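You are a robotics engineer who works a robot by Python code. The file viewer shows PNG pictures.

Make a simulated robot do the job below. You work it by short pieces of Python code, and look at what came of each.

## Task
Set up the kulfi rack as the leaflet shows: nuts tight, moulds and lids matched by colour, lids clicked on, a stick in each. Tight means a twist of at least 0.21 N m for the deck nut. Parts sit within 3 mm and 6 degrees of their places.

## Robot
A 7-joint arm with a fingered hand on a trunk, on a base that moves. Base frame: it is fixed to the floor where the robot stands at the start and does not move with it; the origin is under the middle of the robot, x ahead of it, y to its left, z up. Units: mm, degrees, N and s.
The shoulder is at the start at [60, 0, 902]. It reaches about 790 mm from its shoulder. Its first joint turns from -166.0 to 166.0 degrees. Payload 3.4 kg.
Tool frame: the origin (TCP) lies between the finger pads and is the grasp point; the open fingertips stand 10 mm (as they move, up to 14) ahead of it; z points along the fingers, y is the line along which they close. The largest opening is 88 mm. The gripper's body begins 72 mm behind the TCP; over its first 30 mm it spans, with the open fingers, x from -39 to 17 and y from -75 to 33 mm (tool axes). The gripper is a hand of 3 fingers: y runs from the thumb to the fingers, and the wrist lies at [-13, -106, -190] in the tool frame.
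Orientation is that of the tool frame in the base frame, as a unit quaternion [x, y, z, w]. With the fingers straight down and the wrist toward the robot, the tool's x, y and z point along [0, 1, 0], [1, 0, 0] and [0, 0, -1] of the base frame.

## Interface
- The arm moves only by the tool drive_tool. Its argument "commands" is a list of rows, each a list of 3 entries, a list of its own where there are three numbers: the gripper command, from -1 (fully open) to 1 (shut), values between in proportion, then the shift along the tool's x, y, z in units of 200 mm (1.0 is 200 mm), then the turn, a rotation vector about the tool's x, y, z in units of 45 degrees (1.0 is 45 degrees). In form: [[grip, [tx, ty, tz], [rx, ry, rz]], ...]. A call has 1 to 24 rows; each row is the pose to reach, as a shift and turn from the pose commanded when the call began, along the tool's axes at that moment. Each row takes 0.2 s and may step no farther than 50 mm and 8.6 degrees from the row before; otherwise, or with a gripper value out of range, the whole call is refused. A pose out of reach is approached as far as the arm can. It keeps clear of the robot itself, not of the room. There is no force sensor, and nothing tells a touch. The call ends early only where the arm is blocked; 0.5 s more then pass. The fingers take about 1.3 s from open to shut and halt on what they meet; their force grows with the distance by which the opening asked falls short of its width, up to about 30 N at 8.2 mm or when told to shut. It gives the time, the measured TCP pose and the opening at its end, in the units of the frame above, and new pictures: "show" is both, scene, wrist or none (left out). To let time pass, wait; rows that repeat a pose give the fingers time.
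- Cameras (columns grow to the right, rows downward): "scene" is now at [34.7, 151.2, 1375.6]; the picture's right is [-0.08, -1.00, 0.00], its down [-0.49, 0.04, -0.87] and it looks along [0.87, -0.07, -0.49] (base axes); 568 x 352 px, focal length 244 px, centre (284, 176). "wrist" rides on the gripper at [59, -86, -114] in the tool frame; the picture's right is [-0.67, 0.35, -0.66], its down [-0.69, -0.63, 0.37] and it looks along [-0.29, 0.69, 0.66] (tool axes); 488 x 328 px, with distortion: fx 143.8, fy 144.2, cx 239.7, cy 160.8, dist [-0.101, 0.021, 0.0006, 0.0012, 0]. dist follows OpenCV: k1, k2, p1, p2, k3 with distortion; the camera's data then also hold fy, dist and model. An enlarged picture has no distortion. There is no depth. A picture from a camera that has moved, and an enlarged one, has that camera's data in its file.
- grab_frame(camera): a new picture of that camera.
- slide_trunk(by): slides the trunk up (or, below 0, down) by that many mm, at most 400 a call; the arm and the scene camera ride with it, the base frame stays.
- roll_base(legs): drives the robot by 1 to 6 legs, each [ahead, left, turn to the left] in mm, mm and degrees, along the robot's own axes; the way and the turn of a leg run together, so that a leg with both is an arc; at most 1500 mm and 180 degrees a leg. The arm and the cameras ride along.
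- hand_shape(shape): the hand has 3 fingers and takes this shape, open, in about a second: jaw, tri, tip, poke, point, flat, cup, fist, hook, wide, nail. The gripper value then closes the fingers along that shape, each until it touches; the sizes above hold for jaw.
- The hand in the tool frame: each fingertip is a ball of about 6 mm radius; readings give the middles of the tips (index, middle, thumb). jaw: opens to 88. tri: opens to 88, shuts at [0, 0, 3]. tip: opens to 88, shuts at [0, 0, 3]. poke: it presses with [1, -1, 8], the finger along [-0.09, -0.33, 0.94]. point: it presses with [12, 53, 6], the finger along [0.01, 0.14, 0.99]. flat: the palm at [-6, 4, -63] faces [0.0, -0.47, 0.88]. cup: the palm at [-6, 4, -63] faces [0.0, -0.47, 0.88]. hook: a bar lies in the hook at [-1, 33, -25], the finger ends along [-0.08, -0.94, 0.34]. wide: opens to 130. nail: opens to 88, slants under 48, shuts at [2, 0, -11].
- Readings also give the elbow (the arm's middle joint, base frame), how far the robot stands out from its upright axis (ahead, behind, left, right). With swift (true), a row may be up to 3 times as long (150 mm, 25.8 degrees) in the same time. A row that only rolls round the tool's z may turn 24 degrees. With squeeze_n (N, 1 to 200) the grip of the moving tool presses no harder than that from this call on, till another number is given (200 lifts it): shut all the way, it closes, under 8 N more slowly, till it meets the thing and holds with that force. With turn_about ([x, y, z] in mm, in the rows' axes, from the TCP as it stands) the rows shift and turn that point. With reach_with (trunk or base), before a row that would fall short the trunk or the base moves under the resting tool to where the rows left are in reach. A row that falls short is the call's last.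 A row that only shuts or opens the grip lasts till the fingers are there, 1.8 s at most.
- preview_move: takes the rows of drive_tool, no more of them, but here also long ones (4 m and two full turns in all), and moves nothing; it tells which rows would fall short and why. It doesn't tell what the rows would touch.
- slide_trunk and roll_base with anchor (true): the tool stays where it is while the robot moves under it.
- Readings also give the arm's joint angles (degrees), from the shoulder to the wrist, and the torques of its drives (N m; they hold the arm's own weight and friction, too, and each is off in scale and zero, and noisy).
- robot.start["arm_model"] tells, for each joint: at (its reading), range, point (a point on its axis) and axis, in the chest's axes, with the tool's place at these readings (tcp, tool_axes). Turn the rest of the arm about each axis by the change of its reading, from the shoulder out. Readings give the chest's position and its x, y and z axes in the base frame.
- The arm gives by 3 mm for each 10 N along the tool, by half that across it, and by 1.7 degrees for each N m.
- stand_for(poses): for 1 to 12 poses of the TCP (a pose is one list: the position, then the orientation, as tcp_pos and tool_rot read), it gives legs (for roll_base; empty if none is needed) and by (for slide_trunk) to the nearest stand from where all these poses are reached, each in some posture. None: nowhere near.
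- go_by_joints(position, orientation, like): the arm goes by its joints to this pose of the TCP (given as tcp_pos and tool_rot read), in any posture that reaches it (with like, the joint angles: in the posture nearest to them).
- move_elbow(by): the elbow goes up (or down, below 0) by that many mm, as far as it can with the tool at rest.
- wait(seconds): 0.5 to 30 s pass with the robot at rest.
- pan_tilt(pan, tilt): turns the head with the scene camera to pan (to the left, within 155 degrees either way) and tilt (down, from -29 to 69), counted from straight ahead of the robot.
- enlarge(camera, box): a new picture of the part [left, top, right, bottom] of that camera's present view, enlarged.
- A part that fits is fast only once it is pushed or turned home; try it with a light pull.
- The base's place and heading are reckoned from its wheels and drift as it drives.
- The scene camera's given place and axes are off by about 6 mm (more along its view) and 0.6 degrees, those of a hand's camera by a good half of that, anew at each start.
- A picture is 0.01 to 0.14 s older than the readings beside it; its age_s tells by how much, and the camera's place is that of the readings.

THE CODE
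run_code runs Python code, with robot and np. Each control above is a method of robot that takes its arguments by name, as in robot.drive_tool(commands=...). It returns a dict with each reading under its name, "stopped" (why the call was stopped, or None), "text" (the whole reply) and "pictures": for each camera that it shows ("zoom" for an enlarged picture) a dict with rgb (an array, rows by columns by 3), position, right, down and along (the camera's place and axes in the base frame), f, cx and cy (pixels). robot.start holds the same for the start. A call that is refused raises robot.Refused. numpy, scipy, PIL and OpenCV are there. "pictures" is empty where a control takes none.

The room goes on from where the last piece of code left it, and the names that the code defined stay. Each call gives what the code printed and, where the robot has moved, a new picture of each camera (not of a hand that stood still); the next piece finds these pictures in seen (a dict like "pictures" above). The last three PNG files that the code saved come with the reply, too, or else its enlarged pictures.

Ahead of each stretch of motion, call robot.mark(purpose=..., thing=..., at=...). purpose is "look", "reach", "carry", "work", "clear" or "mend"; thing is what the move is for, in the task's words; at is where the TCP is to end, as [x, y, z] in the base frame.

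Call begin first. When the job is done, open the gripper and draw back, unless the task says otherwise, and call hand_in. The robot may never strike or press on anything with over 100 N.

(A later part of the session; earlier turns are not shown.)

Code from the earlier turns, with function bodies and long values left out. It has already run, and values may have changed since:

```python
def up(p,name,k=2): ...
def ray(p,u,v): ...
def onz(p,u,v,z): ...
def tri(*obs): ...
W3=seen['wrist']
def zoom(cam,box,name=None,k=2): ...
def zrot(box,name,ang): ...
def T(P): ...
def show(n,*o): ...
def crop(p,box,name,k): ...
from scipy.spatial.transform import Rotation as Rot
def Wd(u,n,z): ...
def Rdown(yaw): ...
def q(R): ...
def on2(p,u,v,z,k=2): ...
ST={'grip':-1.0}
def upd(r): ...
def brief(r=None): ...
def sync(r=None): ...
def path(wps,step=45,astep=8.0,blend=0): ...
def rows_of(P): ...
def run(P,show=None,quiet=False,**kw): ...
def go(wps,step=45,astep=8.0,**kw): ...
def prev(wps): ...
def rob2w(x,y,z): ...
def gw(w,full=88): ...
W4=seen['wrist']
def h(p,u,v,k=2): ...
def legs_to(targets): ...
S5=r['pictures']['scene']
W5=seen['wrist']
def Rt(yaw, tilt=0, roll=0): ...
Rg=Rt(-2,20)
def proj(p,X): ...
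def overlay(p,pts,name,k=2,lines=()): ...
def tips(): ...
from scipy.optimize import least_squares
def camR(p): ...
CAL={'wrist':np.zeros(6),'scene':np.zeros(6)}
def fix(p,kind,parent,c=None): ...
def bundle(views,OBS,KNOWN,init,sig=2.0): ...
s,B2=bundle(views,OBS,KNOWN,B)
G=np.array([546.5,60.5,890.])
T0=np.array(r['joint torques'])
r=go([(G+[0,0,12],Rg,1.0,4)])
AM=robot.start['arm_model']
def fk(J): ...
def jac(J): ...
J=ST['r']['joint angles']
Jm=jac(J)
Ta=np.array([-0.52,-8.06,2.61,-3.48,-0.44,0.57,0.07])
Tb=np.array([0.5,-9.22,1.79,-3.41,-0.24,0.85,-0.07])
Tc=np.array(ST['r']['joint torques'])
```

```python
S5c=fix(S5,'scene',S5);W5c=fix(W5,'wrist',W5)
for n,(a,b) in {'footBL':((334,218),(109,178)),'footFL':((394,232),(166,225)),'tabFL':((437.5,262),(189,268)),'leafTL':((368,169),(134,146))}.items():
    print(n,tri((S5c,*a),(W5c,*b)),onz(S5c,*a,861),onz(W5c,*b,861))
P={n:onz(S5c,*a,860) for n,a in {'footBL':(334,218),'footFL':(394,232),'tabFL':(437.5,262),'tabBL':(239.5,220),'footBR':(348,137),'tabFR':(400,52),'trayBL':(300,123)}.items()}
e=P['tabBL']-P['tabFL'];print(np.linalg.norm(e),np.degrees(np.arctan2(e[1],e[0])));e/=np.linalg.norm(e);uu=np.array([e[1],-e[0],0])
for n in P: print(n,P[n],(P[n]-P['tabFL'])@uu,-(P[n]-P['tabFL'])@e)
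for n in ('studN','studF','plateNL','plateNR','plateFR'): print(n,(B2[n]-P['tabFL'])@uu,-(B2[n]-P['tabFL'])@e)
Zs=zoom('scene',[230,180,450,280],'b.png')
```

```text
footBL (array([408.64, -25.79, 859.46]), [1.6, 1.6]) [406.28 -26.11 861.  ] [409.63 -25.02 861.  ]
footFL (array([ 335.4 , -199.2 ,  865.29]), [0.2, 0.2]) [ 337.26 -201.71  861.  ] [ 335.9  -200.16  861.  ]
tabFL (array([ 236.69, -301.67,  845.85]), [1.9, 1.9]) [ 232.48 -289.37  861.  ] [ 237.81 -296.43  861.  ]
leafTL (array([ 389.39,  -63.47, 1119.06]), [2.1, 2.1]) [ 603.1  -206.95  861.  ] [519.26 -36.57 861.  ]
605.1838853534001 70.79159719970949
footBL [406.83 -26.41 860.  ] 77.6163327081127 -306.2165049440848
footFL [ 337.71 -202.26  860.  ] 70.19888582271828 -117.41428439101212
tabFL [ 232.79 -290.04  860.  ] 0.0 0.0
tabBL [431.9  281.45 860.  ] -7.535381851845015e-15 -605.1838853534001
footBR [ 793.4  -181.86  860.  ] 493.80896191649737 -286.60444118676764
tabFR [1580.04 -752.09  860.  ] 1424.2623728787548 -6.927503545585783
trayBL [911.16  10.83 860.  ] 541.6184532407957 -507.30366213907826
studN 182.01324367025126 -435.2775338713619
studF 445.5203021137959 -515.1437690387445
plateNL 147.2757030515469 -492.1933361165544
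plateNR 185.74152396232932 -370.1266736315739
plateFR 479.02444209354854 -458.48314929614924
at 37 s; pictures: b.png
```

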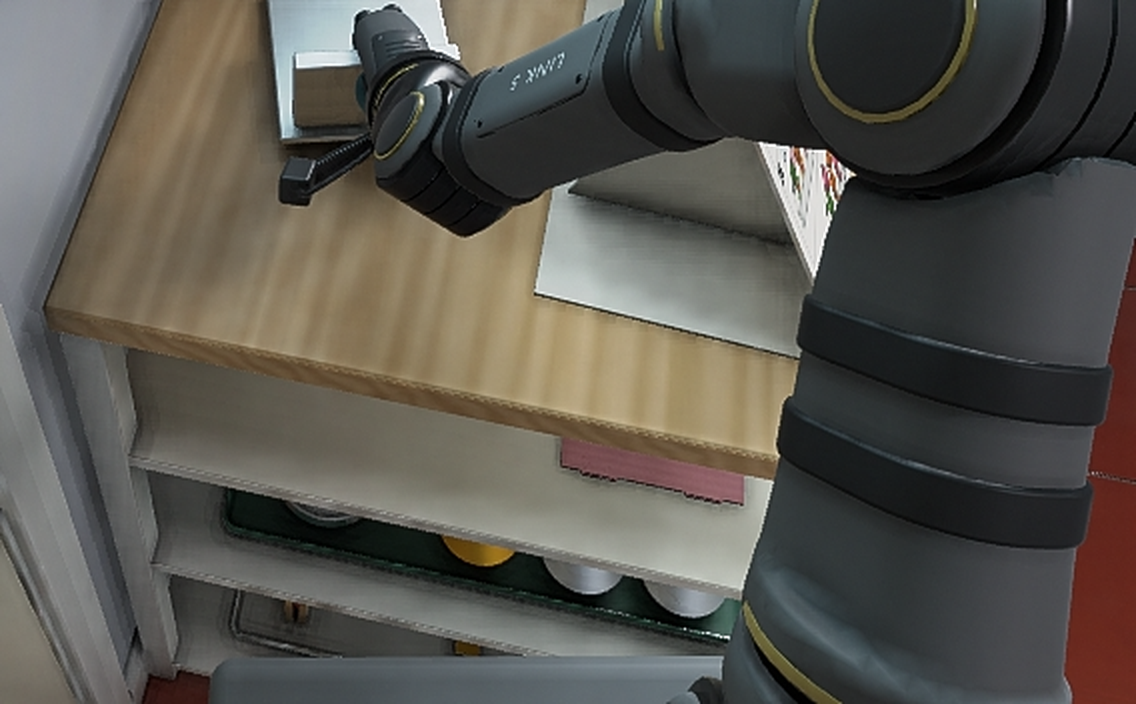

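```python
C0=np.array([232.8,-290.0,0]);U=uu.copy();N=-e.copy();print(U,N)
Gend=Wd(46,-412,900);print(Gend)
Rg2=Rt(-5,20)
prev([(Gend,Rg2),(Gend-[0,0,11],Rg2),(Gend+[-15,0,110],Rt(-5,5))])
```

```text
[ 0.94 -0.33  0.  ] [-0.33 -0.94  0.  ]
[411.79  83.93 900.  ]
would fall short: row 1, 2, 3 (row 1: joint 4 at its end (1 is at the shoulder); short by 16.0 mm and 0.0 degrees; another posture of the arm reaches the last pose; with reach_with the robot looks for a place from which the rows are in reach)
fingertips at the last pose, as now bent (base frame): [[407.0, 87.0, 1008.0], [405.0, 72.0, 1008.0], [382.0, 84.0, 1007.0]]
at 37 s; pictures: scene, wrist
```

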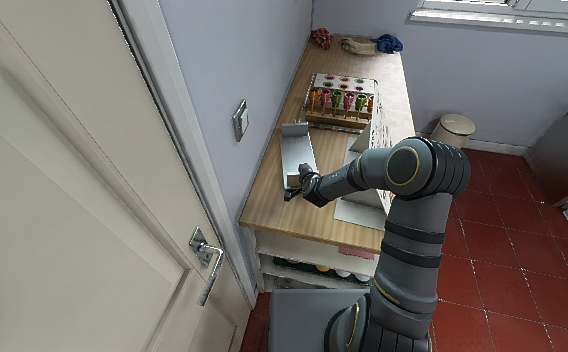

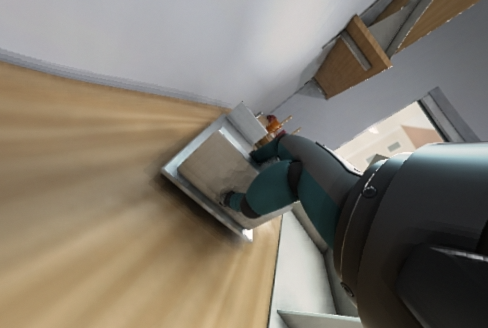

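```python
robot.mark(purpose='carry',thing='rack base',at=Gend.tolist())
r=robot.roll_base(legs=[[-136,10,0]]);sync(r);brief();print(r['robot x, y, heading'],r['fingertips'],r['joint torques'])
Zp3=zoom('wrist',[135,90,335,260],'a.png')
Zs=zoom('scene',[220,105,380,215],'b.png')
```

```text
t 38.5 tcp [412.6, 85.1, 902.3] tab [  46.38 -413.37  902.3 ] w 8.8 stop None J [20.3, 39.9, 34.0, 121.4, -156.2, 37.8, 144.6]
[-140.8, 52.7, -5.5] [[3.9, 8.9, 2.6], [-8.1, 8.7, 2.6], [0.1, -14.2, 1.9]] [-0.83, -14.64, 5.34, -8.35, -1.36, 2.71, 0.16]
at 39 s; pictures: scene, wrist, a.png, b.png
```

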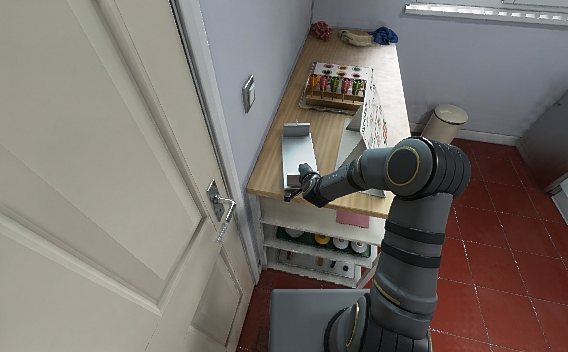

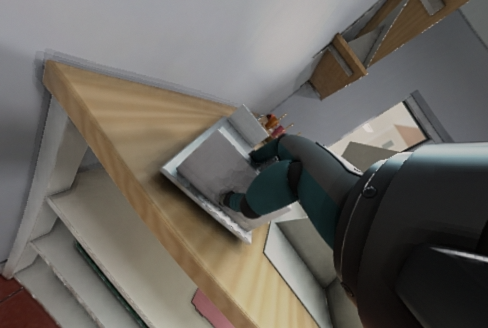

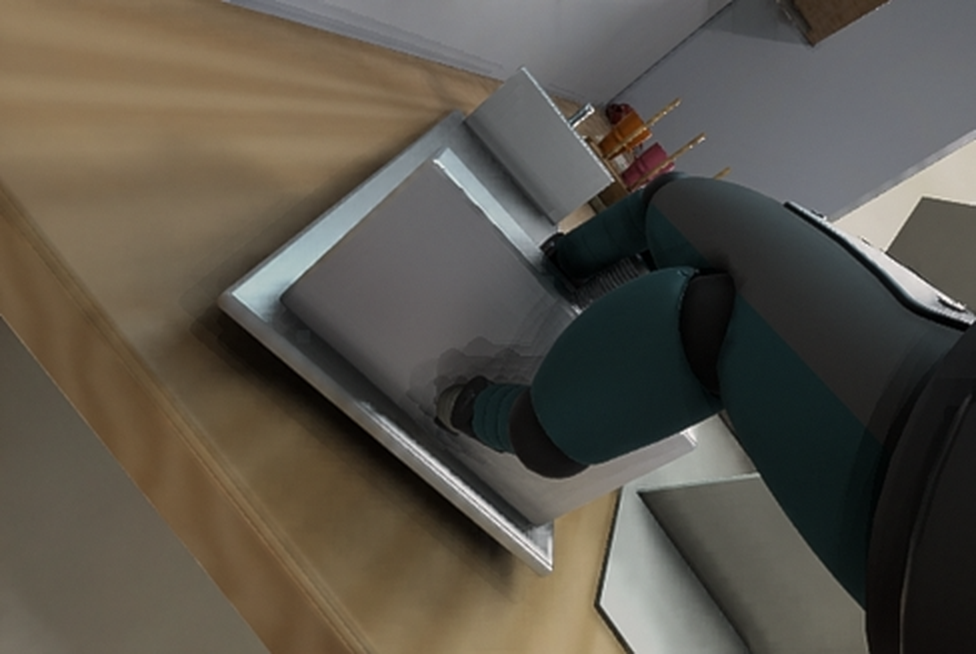

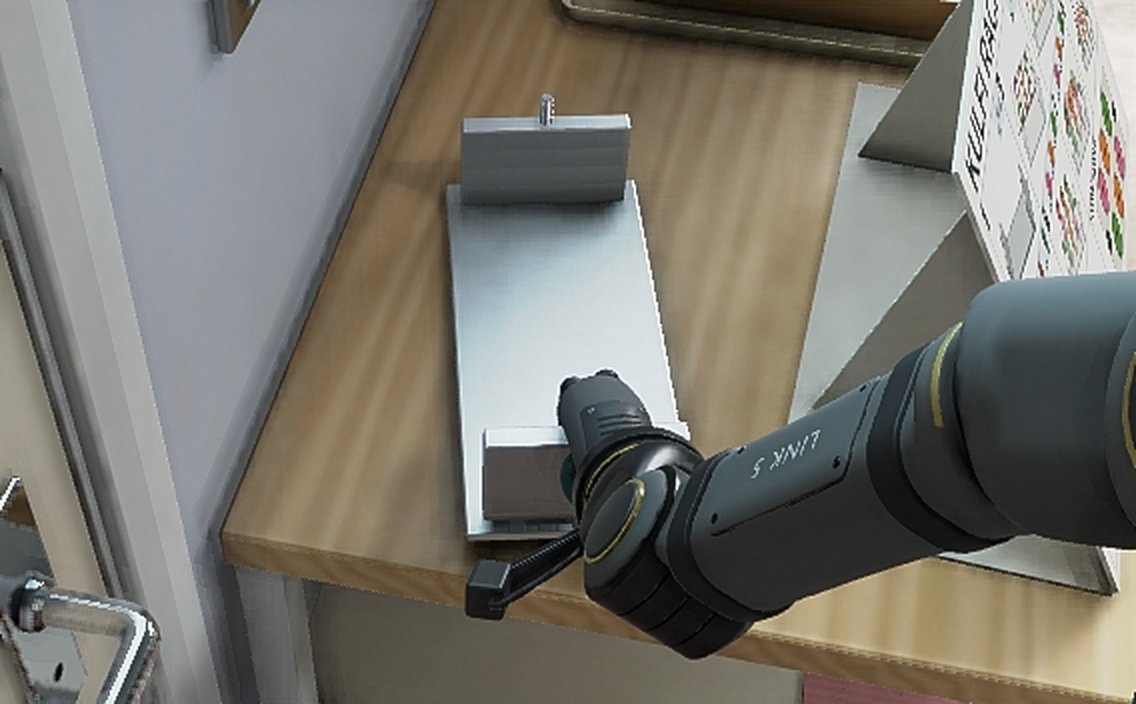

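```python
Rn=ST['R'].copy();p0=ST['p'].copy()
Rg=Rt(-1.6,20)
robot.mark(purpose='clear',thing='rack base',at=[250,-60,1190])
go([(p0-[0,0,13],Rg,1.0,5)],quiet=True)
go([(None,None,gw(50))])
print(ST['r']['joint torques'])
wps=[(p0+[-4,0,45],Rg,None,30),(p0+[-25,0,110],Rt(5,10),None),([340,55,1120],Rt(35,0)),(rob2w(420,-60,1190),Rdown(70))]
prev(wps)
crop(W4,(0,200,160,328),'a.png',6);crop(W3,(20,220,200,328),'b.png',6)
```

```text
t 41.0 tcp [412.3, 84.6, 890.9] tab [  46.26 -412.8   890.9 ] w 48.4 stop None J [20.9, 43.1, 34.1, 121.1, -159.5, 40.3, 145.8]
["joints allow a turn about the tool's z of: [190.0, 0.0]"]
[-0.43, -8.78, 2.82, -3.15, -0.32, 0.47, 0.03]
every row is in reach
fingertips at the last pose, as now bent (base frame): [[278.0, -18.0, 1188.0], [291.0, -21.0, 1188.0], [261.0, -77.0, 1189.0]]
at 41 s; pictures: scene, wrist, a.png, b.png
```

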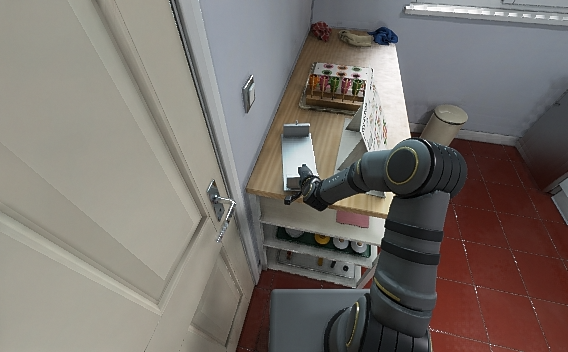

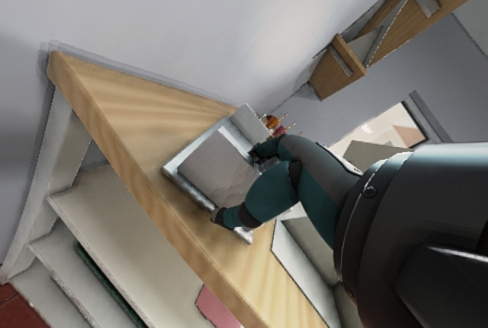

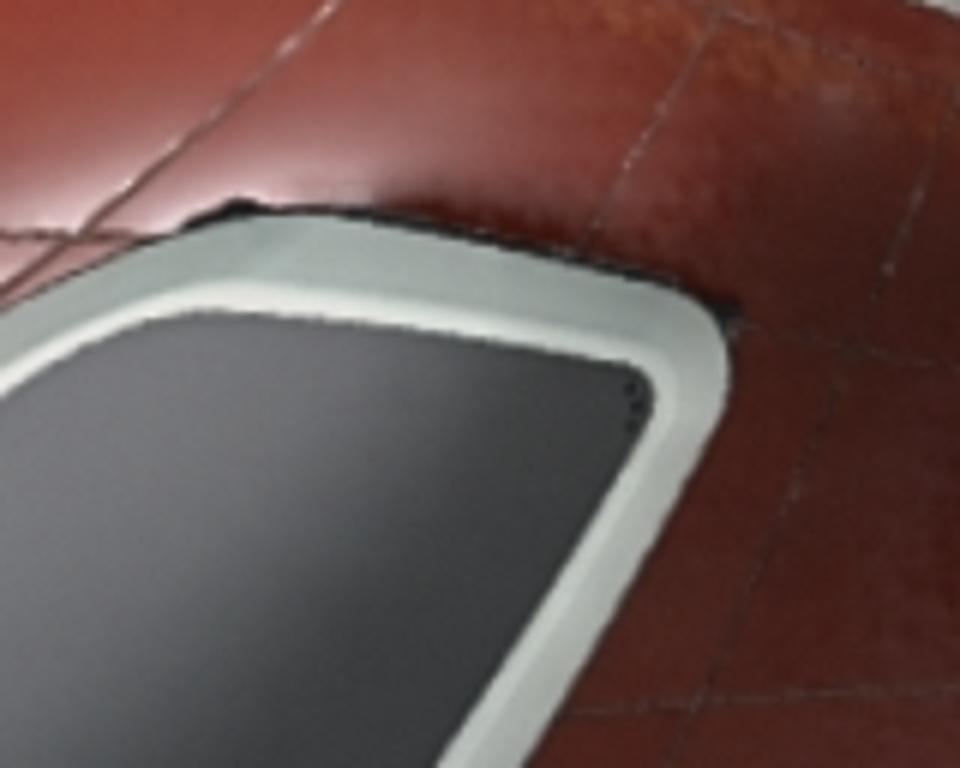

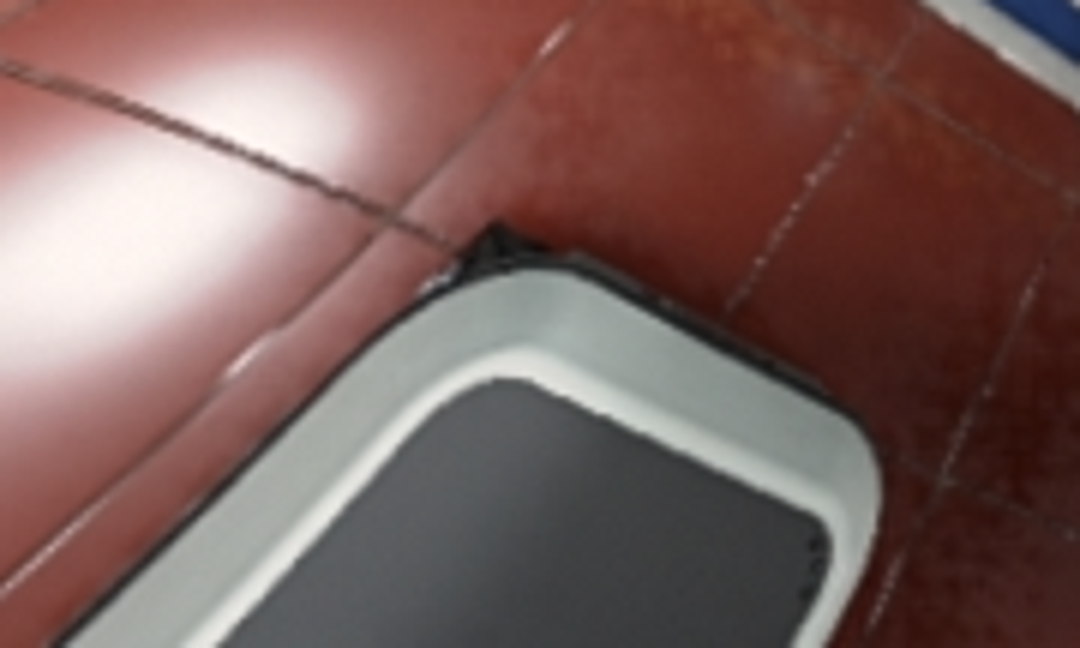

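```python
def w2rob(P):
    bx,by,hh=ST['r']['robot x, y, heading'];hh=np.radians(hh);d=np.array(P[:2])-[bx,by]
    return np.array([d[0]*np.cos(hh)+d[1]*np.sin(hh),-d[0]*np.sin(hh)+d[1]*np.cos(hh),P[2]])
def r4(P):
    hh=np.radians(66.9);d=np.array(P[:2])-[444.3,-1020.9]
    return np.array([d[0]*np.cos(hh)+d[1]*np.sin(hh),-d[0]*np.sin(hh)+d[1]*np.cos(hh),P[2]])
X,er=tri((W4,36,200+51.5),(W3,20+84,220+63));print(r4(X),er)
X,er=tri((W4,108,200+63),(W3,20+137,220+87));print(r4(X),er)
for zz in (50,100,150): print(r4(onz(W4,80,238.3,zz)),r4(onz(W3,140,274,zz)))
r=go(wps);print(r['elbow'])
Zs=zoom('scene',[220,105,380,215],'b.png');S7=robot.grab_frame(camera='scene')['pictures']['scene']
```

```text
[174.78 141.56 202.88] [5.3, 5.3]
[ 171.72 -131.75  214.1 ] [0.5, 0.5]
[239.76  57.79  50.  ] [237.65  -6.92  50.  ]
[242.56  52.63 100.  ] [241.81   5.46 100.  ]
[245.35  47.47 150.  ] [245.97  17.84 150.  ]
t 45.0 tcp [271.6, -47.4, 1189.6] tab [ -43.18 -241.86 1189.6 ] w 51.1 stop None J [9.7, 8.5, -17.1, 86.5, -141.3, -93.9, 77.5]
["joints allow a turn about the tool's z of: [90.0, -40.0]"]
[-16.6, 14.9, 1368.1]
at 45 s; pictures: scene, wrist, b.png
```

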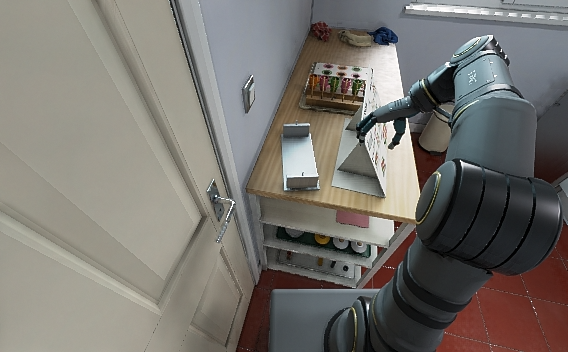

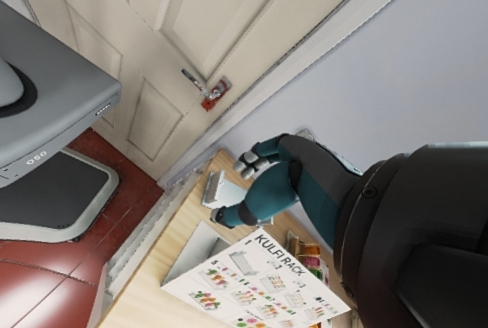

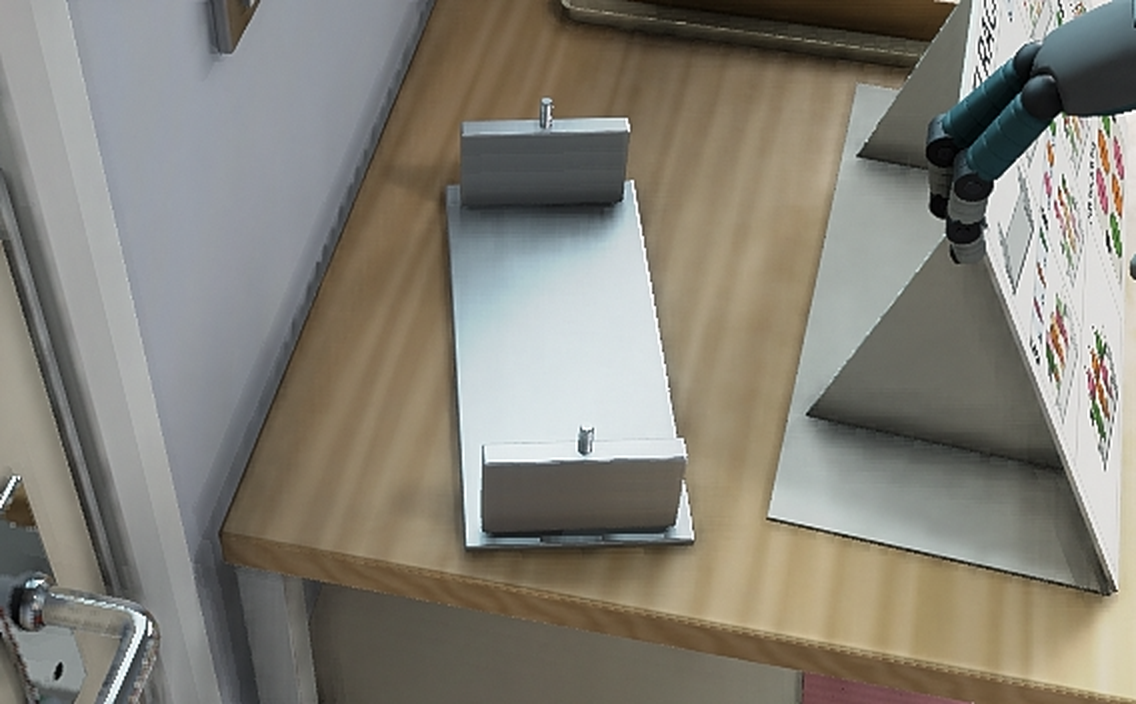

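```python
L=legs_to([(-400,400,20),(900,350,70.8)]);print(L)
robot.mark(purpose='reach',thing='deck',at=Wd(890,-355,885).tolist())
r=robot.roll_base(legs=L);sync(r);brief();print(r['robot x, y, heading'],T(np.r_[r['robot x, y, heading'][:2],0]))
S8=r['pictures']['scene'];up(S8,'a.png')
```

```text
[[-210.8, -571.7, 25.5], [622.8, -1191.6, 50.8]]
t 54.9 tcp [1145.3, -537.3, 1191.1] tab [ 943.06  -66.68 1191.1 ] w 51.1 stop None J [9.7, 8.6, -17.1, 86.3, -141.3, -93.9, 77.5]
['cut short: leg 2']
[952.9, -913.2, 70.7] [885.05 351.59   0.  ]
at 55 s; pictures: scene, wrist, a.png
```

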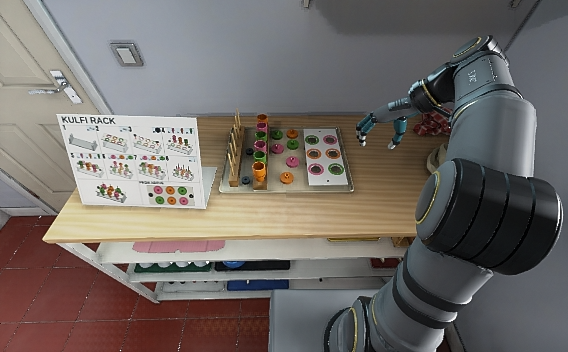

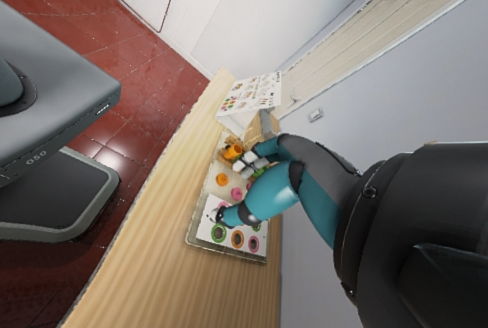

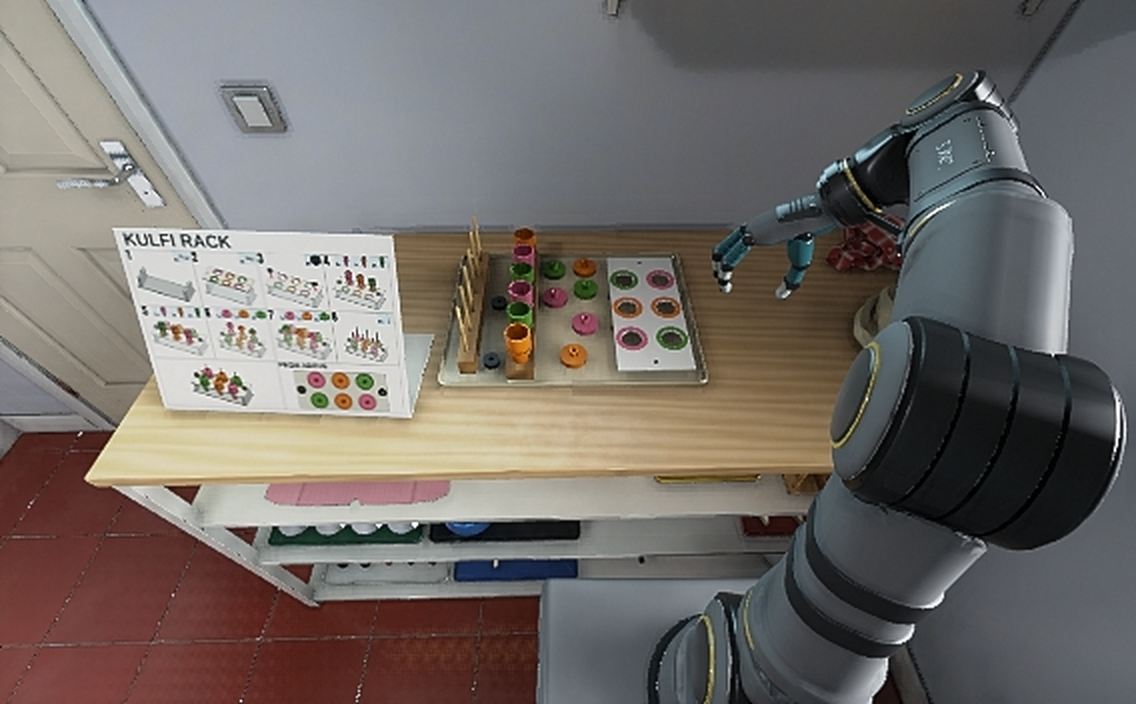

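```python
W8=seen['wrist']
S8c=fix(S8,'scene',S8);W8c=fix(W8,'wrist',W8)
def reframe(Sc,corner,other,z=861):
    global C0,U,N
    a=onz(Sc,*corner,z);b=onz(Sc,*other,z);U=(b-a)/np.linalg.norm(b-a);N=np.array([U[1],-U[0],0]);C0=a*[1,1,0]
    print('frame',C0,np.degrees(np.arctan2(U[1],U[0])),'robot',T(np.r_[ST['r']['robot x, y, heading'][:2],0]),ST['r']['robot x, y, heading'][2]-np.degrees(np.arctan2(U[1],U[0])))
print(T(onz(S8c,42,239,861)),T(onz(S8c,410,233.5,861)))
Z8=zoom('scene',[295,122,365,194],'a.png');Zw8=zoom('wrist',[180,185,285,270],'b.png');Z8b=zoom('scene',[210,105,360,200],'c.png')
```

```text
[ -9.1    2.23 861.  ] [1128.17   -9.43  861.  ]
at 55 s; pictures: a.png, b.png, c.png
```

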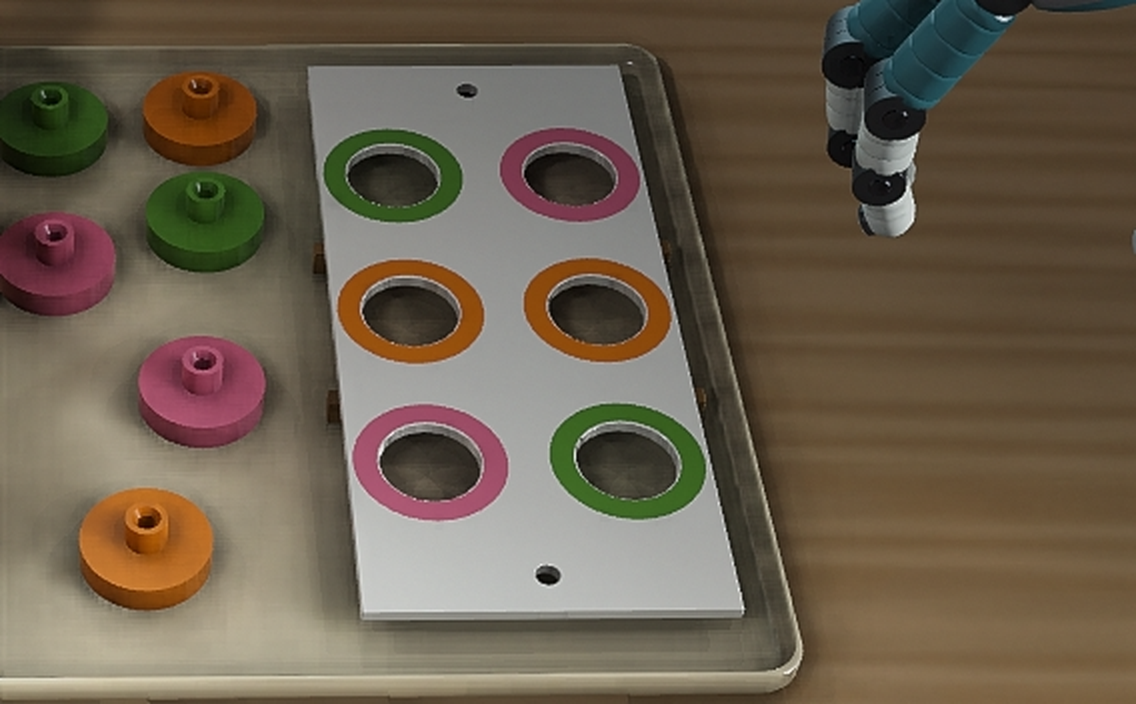

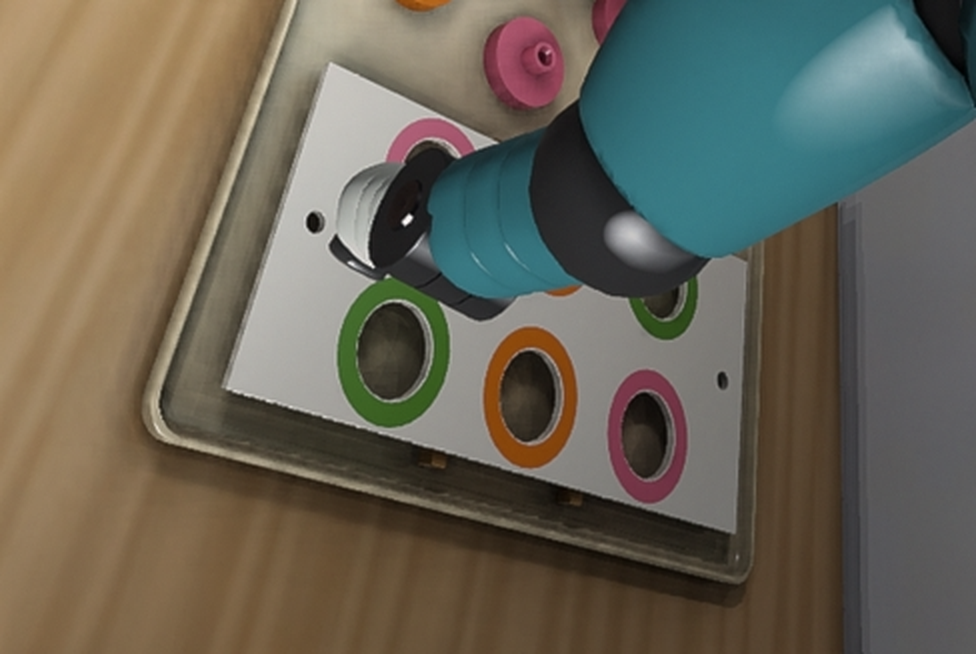

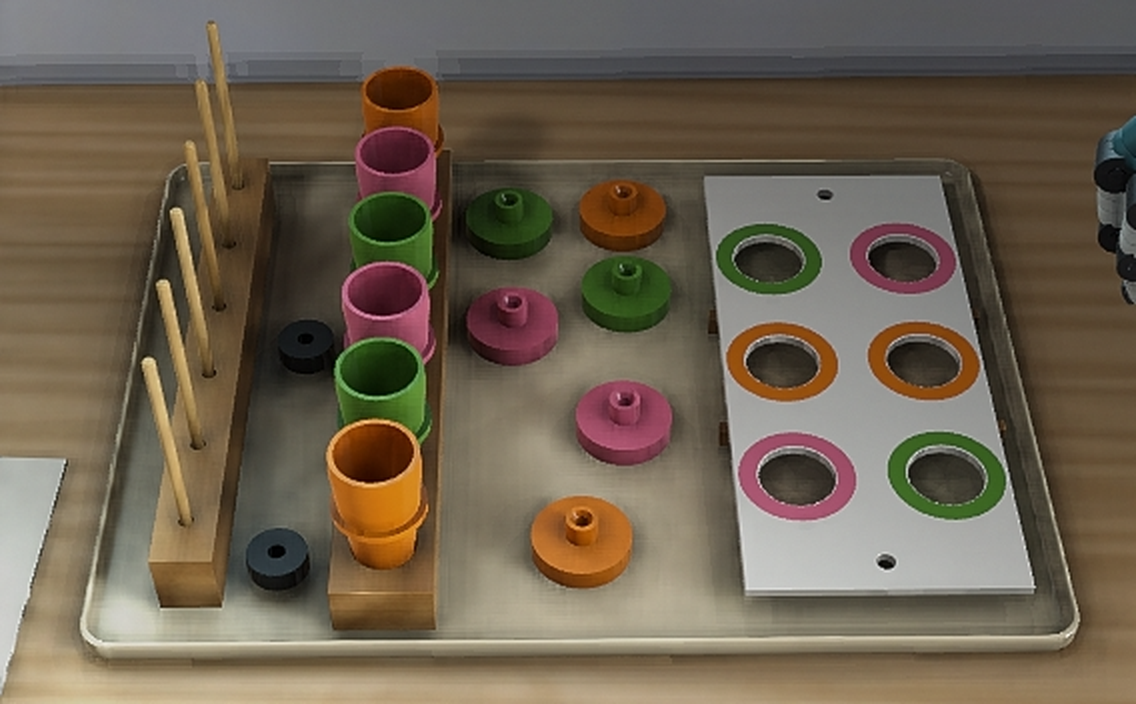

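```python
Z8c=fix(Z8,'scene',S8);Zw8c=fix(Zw8,'wrist',W8);Z8bc=fix(Z8b,'scene',S8)
reframe(S8c,(42,239),(410,233.5))
D={'hN':[(547.5,575),(316,221.5)],'hF':[(467,90.5),(722,381)],'FL':[(361,612),(331,63)],'FR':[(744,611),(223,387)],'BR':[(619,66),(736,533)],'g':[(628,461),(394,351)],'o':[(597,309.5),(531,397)],'p':[(570,174),(648,436)]}
K={k:show(k,h(Z8c,*v[0]),h(Zw8c,*v[1])) for k,v in D.items()}
zd=np.mean([v[2] for v in K.values()]);print(zd,np.linalg.norm(K['hN']-K['hF']))
for n,(u,v) in dict(hN=(547.5,575),hF=(467,90.5),oL=(411,311),oR=(597,309.5),oLl=(361,312),oLr=(460,312),oLo=(338,312),hl=(535,575),hr=(560,575),FLb=(361,619)).items(): print(n,on2(Z8c,u,v,zd))
```

```text
frame [ 223.48 -289.11    0.  ] -18.62072991495742 robot [890.51 358.51   0.  ] 89.32072991495743
hN [1143.25 -389.91  881.19] tab [ 903.81 -198.17  881.19] [1.1, 1.1]
hF [1232.9  -128.01  877.6 ] tab [ 905.14 -474.98  877.6 ] [1.7, 1.7]
FL [1072.78 -381.83  879.37] tab [ 834.45 -183.32  879.37] [1.2, 1.2]
FR [1202.74 -429.37  881.53] tab [ 972.78 -179.76  881.53] [1.5, 1.5]
BR [1303.31 -135.98  879.07] tab [ 974.41 -489.91  879.07] [1.2, 1.2]
g [1197.57 -349.24  879.91] tab [ 942.3  -254.05  879.91] [1.4, 1.4]
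o [1224.46 -270.61  878.39] tab [ 942.68 -337.15  878.39] [1.5, 1.5]
p [1251.17 -192.68  877.73] tab [ 943.11 -419.53  877.73] [1.6, 1.6]
879.3475058768236 276.8386466316515
hN [ 903.94 -200.89  879.35]
hF [ 904.91 -475.59  879.35]
oL [ 866.99 -338.55  879.35]
oR [ 942.29 -338.25  879.35]
oLl [ 846.74 -338.28  879.35]
oLr [ 886.73 -337.67  879.35]
oLo [ 837.45 -338.43  879.35]
hl [ 899.35 -200.96  879.35]
hr [ 908.53 -200.82  879.35]
FLb [ 833.79 -181.55  879.35]
at 55 s; pictures: none, as the robot has not moved
```

```python
L=legs_to([(935,268,ST['r']['robot x, y, heading'][2]+0.6)]);print(L)
r=robot.roll_base(legs=L);sync(r);brief();print(r['robot x, y, heading'],T(np.r_[r['robot x, y, heading'][:2],0]))
S9=r['pictures']['scene'];S9c=fix(S9,'scene',S9)
def zoomat(cam,X,half,name=None,pts=(),aspect=None):
    par=robot.grab_frame(camera=cam)['pictures'][cam];pc=fix(par,cam,par);u,v=proj(pc,X)
    H,Wd_=par['rgb'].shape[:2];hy=half*H/Wd_
    u=min(max(u,half),Wd_-half);v=min(max(v,hy),H-hy)
    z=zoom(cam,[round(u-half),round(v-hy),round(u+half),round(v+hy)]);zc=fix(z,cam,par);zc['raw']=(z,cam,par)
    if name: overlay(zc,pts,name)
    return zc
DC=(K['hN']+K['hF'])/2
Z9=zoomat('scene',DC,62,'a.png',K.values())
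```

```text
[[90.8, -43.9, 0.6]]
t 56.4 tcp [1211.7, -463.7, 1190.6] tab [ 992.24 -150.1  1190.6 ] w 51.1 stop None J [9.7, 8.6, -17.1, 86.3, -141.3, -93.9, 77.5]
[1027.5, -846.1, 71.5] [939.78 271.1    0.  ]
at 56 s; pictures: scene, wrist, a.png
```

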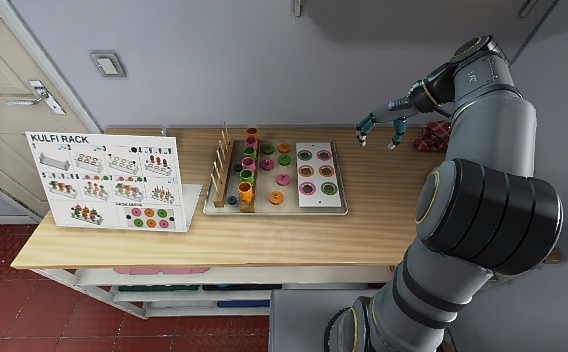

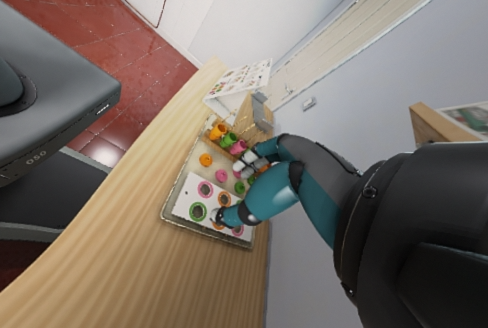

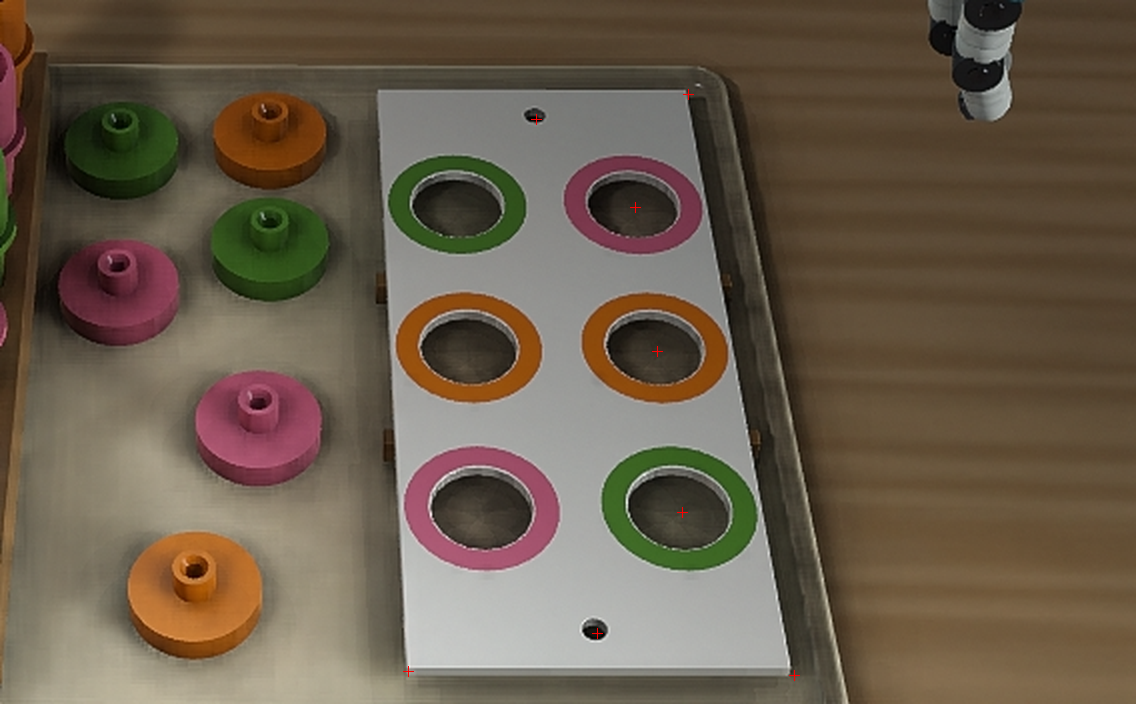

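```python
def on2w(p,u,v,z,k=2): return onz(p,(u+.5)/k-.5,(v+.5)/k-.5,z)
hN=on2w(Z9,595,629.5,879.4);hF=on2w(Z9,535,116,879.4);DC=(hN+hF)/2;yawd=np.degrees(np.arctan2(*(hF-hN)[1::-1]));print(DC,yawd,np.linalg.norm(hN-hF))
Rd=Rdown(yawd+90);Gd=DC+Rd[:,0]*1.0;Gd[2]=875
wps=[(Gd+[-10,-30,130],Rd,gw(60)),(Gd+[0,0,40],Rd,gw(60))]
prev(wps+[(Gd,Rd)])
```

```text
[1188.13 -257.    879.4 ] 71.2436094368651 274.2192501497097
every row is in reach
fingertips at the last pose, as now bent (base frame): [[1158.0, -253.0, 873.0], [1162.0, -239.0, 873.0], [1218.0, -268.0, 873.0]]
at 56 s; pictures: scene, wrist
```

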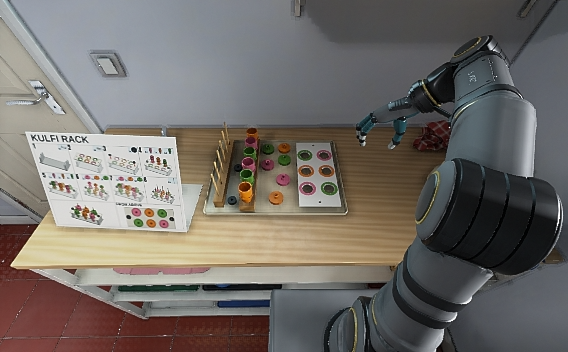

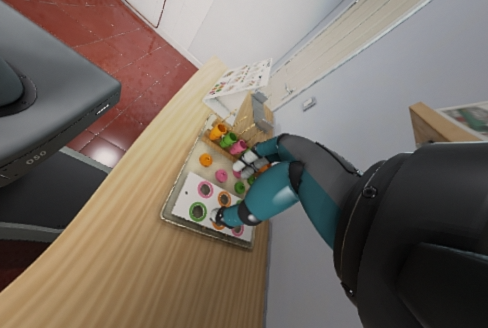

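```python
robot.mark(purpose='reach',thing='deck',at=Gd.tolist())
r=go(wps);print(r['fingertips'],r['elbow'])
def circ(c,rad,Rm=np.eye(3),n=40): return [np.array(c)+Rm@np.array([rad*np.cos(a),rad*np.sin(a),0]) for a in np.linspace(0,2*np.pi,n+1)]
def Rz(a): return Rot.from_euler('z',a,degrees=True).as_matrix()
HOLES=[(sx*82.3,sy*37.6) for sx in(-1,0,1) for sy in(-1,1)]
def decklines(c,Rm):
    L=[circ(c+Rm@[x,y,0],20,Rm) for x,y in HOLES]+[circ(c+Rm@[x,y,0],29.5,Rm) for x,y in HOLES]+[circ(c+Rm@[x,0,0],4.65,Rm) for x in(-137.3,137.3)]
    L.append([c+Rm@[x,y,0] for x,y in[(-154.5,-69.3),(154.5,-69.3),(154.5,69.3),(-154.5,69.3),(-154.5,-69.3)]]);return L
Za=zoomat('wrist',DC,100);overlay(Za,tips(),'a.png',lines=decklines(DC,Rz(yawd)))
Zb=zoomat('scene',DC,55);overlay(Zb,tips(),'b.png',lines=decklines(DC,Rz(yawd)))
```

```text
t 59.5 tcp [1187.7, -257.8, 917.7] tab [ 903.75 -337.55  917.7 ] w 61.2 stop None J [4.1, 71.7, -10.0, 35.8, -133.3, -81.9, 71.8]
["joints allow a turn about the tool's z of: [110.0, 0.0]"]
[[5.5, 34.8, 3.0], [-8.2, 35.9, 3.4], [-0.5, -36.2, 3.2]] [1149.5, -553.9, 1166.2]
at 59 s; pictures: scene, wrist, a.png, b.png
```

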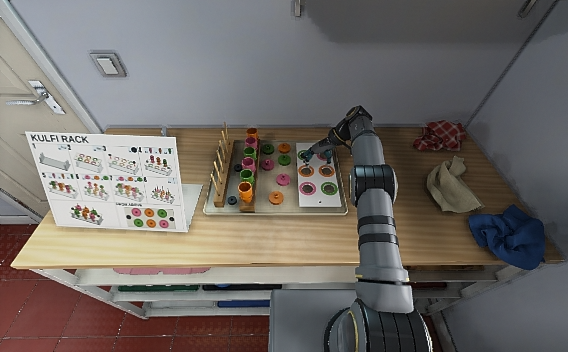

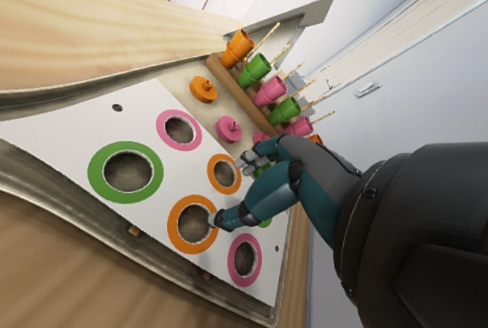

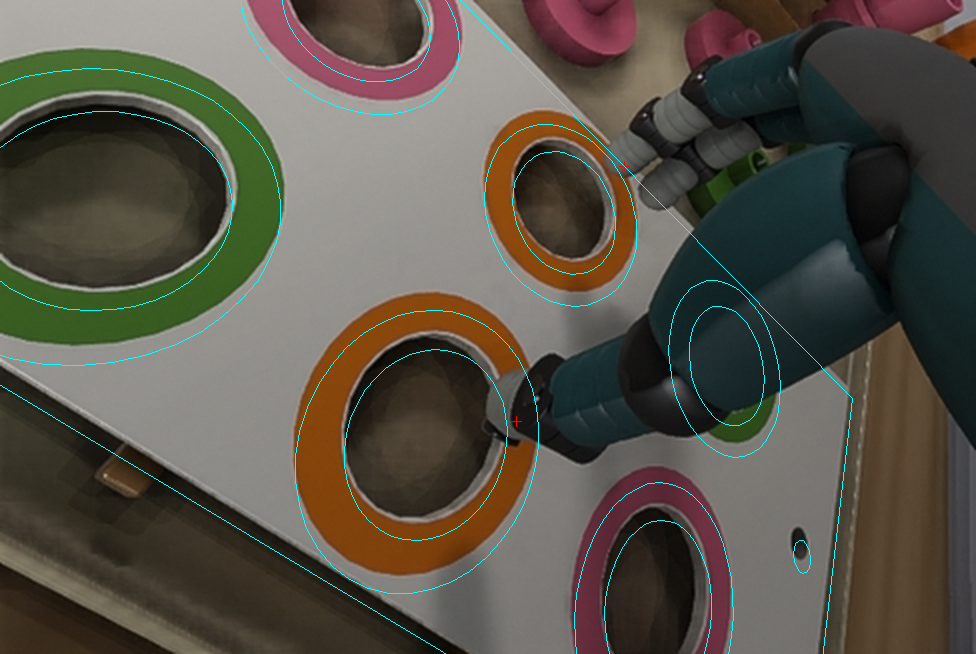

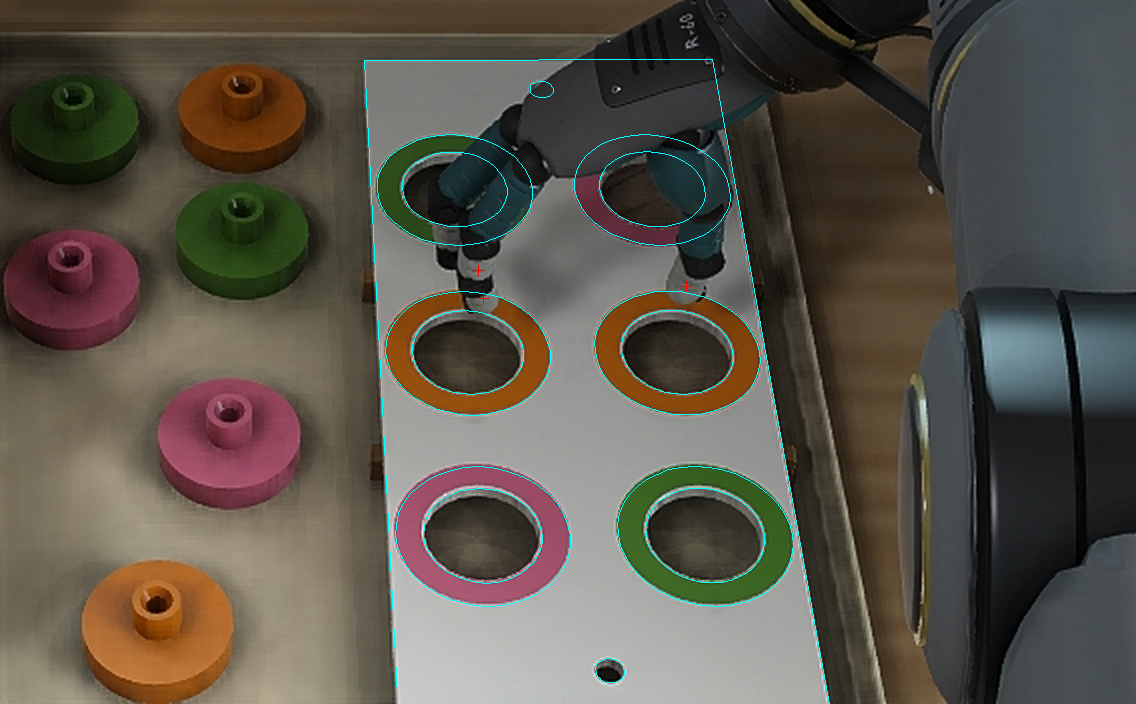

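```python
import cv2
from scipy.ndimage import map_coordinates,gaussian_filter
def projN(p,X):
    d=np.atleast_2d(X)-p['position'];zz=d@p['along'];x=d@p['right']/zz;y=d@p['down']/zz
    if p.get('dist') is not None and np.any(p['dist']):
        k1,k2,p1,p2,k3=p['dist'];r2=x*x+y*y;c=1+k1*r2+k2*r2*r2
        x,y=x*c+2*p1*x*y+p2*(r2+2*x*x),y*c+p1*(r2+2*y*y)+2*p2*x*y
    return np.column_stack([p['cx']+p['f']*x,p['cy']+p.get('fy',p['f'])*y])
def sat(p):
    a=p['rgb'].astype(float);return (a.max(2)-a.min(2))/(a.max(2)+8)
def edges(pc,X,Xout,F,rng,thr,chk=None):
    """X model pts; Xout slightly outward pts (direction of decreasing F). returns idx, 2D pts, normals"""
    a=projN(pc,X);t=np.roll(a,-1,0)-np.roll(a,1,0);t[0]=a[1]-a[0];t[-1]=a[-1]-a[-2]
    n=np.column_stack([t[:,1],-t[:,0]]);n/=np.linalg.norm(n,axis=1)[:,None]+1e-9
    n*=np.sign(((projN(pc,Xout)-a)*n).sum(1))[:,None]
    s=np.arange(-rng-2,rng+2.01,.25);Pp=a[:,None]+s[None,:,None]*n[:,None];H,W_=F.shape
    ok=(Pp[...,0].min(1)>1)&(Pp[...,0].max(1)<W_-2)&(Pp[...,1].min(1)>1)&(Pp[...,1].max(1)<H-2)&((X-pc['position'])@pc['along']>20)
    v=map_coordinates(F,[Pp[...,1],Pp[...,0]],order=1,mode='nearest');g=v[:,:-8]-v[:,8:];sc=s[4:-4]
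    g[:,np.abs(sc)>rng]=-9;j=g.argmax(1);idx=[];pts=[]
    for i in np.where(ok)[0]:
        if g[i,j[i]]<thr or abs(sc[j[i]])>=rng-.2: continue
        lo,hi=max(0,j[i]-3),j[i]+4;w=np.clip(g[i,lo:hi]-.6*g[i,j[i]],0,None);so=(w*sc[lo:hi]).sum()/w.sum()
        pt=a[i]+so*n[i]
        if chk is not None and not chk(pt,n[i]): continue
        idx.append(i);pts.append(pt)
    idx=np.array(idx,int);return idx,np.array(pts).reshape(-1,2),n[idx]
def ringobs(pc,c,Rm,rng,rad=29.5):
    F=gaussian_filter(sat(pc),.6);V=pc['rgb'].astype(float).mean(2);out=[]
    def chk(pt,n):
        o=pt+3*n;i_=pt-2.5*n;px=pc['rgb'][int(round(i_[1])),int(round(i_[0]))].astype(float)
        return F[int(round(o[1])),int(round(o[0]))]<.17 and V[int(round(o[1])),int(round(o[0]))]>70 and not(px[2]>px[0]+10 and px[1]>px[0]+10)
    for x,y in HOLES:
        an=np.linspace(0,2*np.pi,48,endpoint=False);d=np.column_stack([np.cos(an),np.sin(an),0*an]);M=np.array([x,y,0])+rad*d
        idx,pts,n=edges(pc,c+M@Rm.T,c+(M+d)@Rm.T,F,rng,.15,chk)
        for i,pt,nn in zip(idx,pts,n): out.append([np.sign(x),np.sign(y),d[i,0],d[i,1],*pt,*nn])
    return np.array(out)
c8=(K['hN']+K['hF'])/2
RV=[]  # (raw, inst, obs)
for raw,inst,c in [((Z8,'scene',S8),0,c8),((Zw8,'wrist',W8),0,c8),(Z9['raw'],1,DC),(Zb['raw'],1,DC),(Za['raw'],1,DC)]:
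    pc=fix(*raw);o=ringobs(pc,c,Rz(yawd),13 if raw is Za['raw'] else 5);RV.append([raw,inst,o]);print(len(o))
def ringpts(o,dims): return np.column_stack([o[:,0]*dims[0]+o[:,2]*dims[2],o[:,1]*dims[1]+o[:,3]*dims[2],0*o[:,0]])
def fit_rings(RV,inst0,extra=None):
    ni=len(inst0);nv=len(RV)
    def res(x):
        cal={'wrist':x[:6],'scene':x[6:12]};dims=x[12:15];zd=x[15];I=x[16:16+3*ni].reshape(-1,3);nu=x[16+3*ni:].reshape(-1,6);e=[]
        for (raw,inst,o),nn in zip(RV,nu):
            pc=fix(*raw,cal[raw[1]]+nn);X=np.r_[I[inst,:2],zd]+ringpts(o,dims)@Rz(I[inst,2]).T
            e.append(((projN(pc,X)-o[:,4:6])*o[:,6:8]).sum(1)/.5);e.append(nn/[.4,.4,.4,.08,.08,.08])
        e+= [x[:6]/[2.5,2.5,3,.3,.3,.3],x[6:12]/[4,4,6,.5,.5,.5]]
        if extra: e.append(extra(cal))
        return np.concatenate(e)
    x0=np.r_[CAL['wrist'],CAL['scene'],82.3,37.6,29.5,879.4,np.ravel(inst0),np.zeros(6*nv)]
    return least_squares(res,x0,loss='soft_l1')
s=fit_rings(RV,[[*c8[:2],yawd],[*DC[:2],yawd]])
print(s.x[:6],s.x[6:12],s.x[12:16],s.x[16:22],np.sqrt(np.mean(s.fun**2)));print(s.x[22:].reshape(-1,6))
cov=np.linalg.inv(s.jac.T@s.jac);print(np.sqrt(np.diag(cov))[:22])
Zt=zoomat('wrist',ST['p'],48,'a.png',tips());Zt2=zoomat('scene',ST['p'],28,'b.png',tips())
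```

```text
283
178
283
225
188
[ 0.76  0.22  0.65  0.03  0.51 -0.35] [ 0.22  3.99 -7.   -0.17  0.39  0.02] [ 81.38  37.72  29.42 882.18] [1189.72 -261.35   71.22 1188.18 -260.4    71.32] 0.6894316245360429
[[ 0.06 -0.02 -0.09 -0.01  0.04  0.02]
 [ 0.03 -0.02  0.06  0.01 -0.04  0.  ]
 [ 0.01 -0.04  0.06 -0.01 -0.02 -0.01]
 [-0.07  0.09  0.    0.01 -0.01 -0.01]
 [-0.01  0.02 -0.05 -0.01  0.08 -0.02]]
[2.44 2.26 2.77 0.17 0.14 0.19 2.49 2.6  3.32 0.07 0.17 0.2  0.25 0.11
 0.09 2.79 2.96 2.7  0.26 2.39 2.48 0.25]
at 59 s; pictures: a.png, b.png
```

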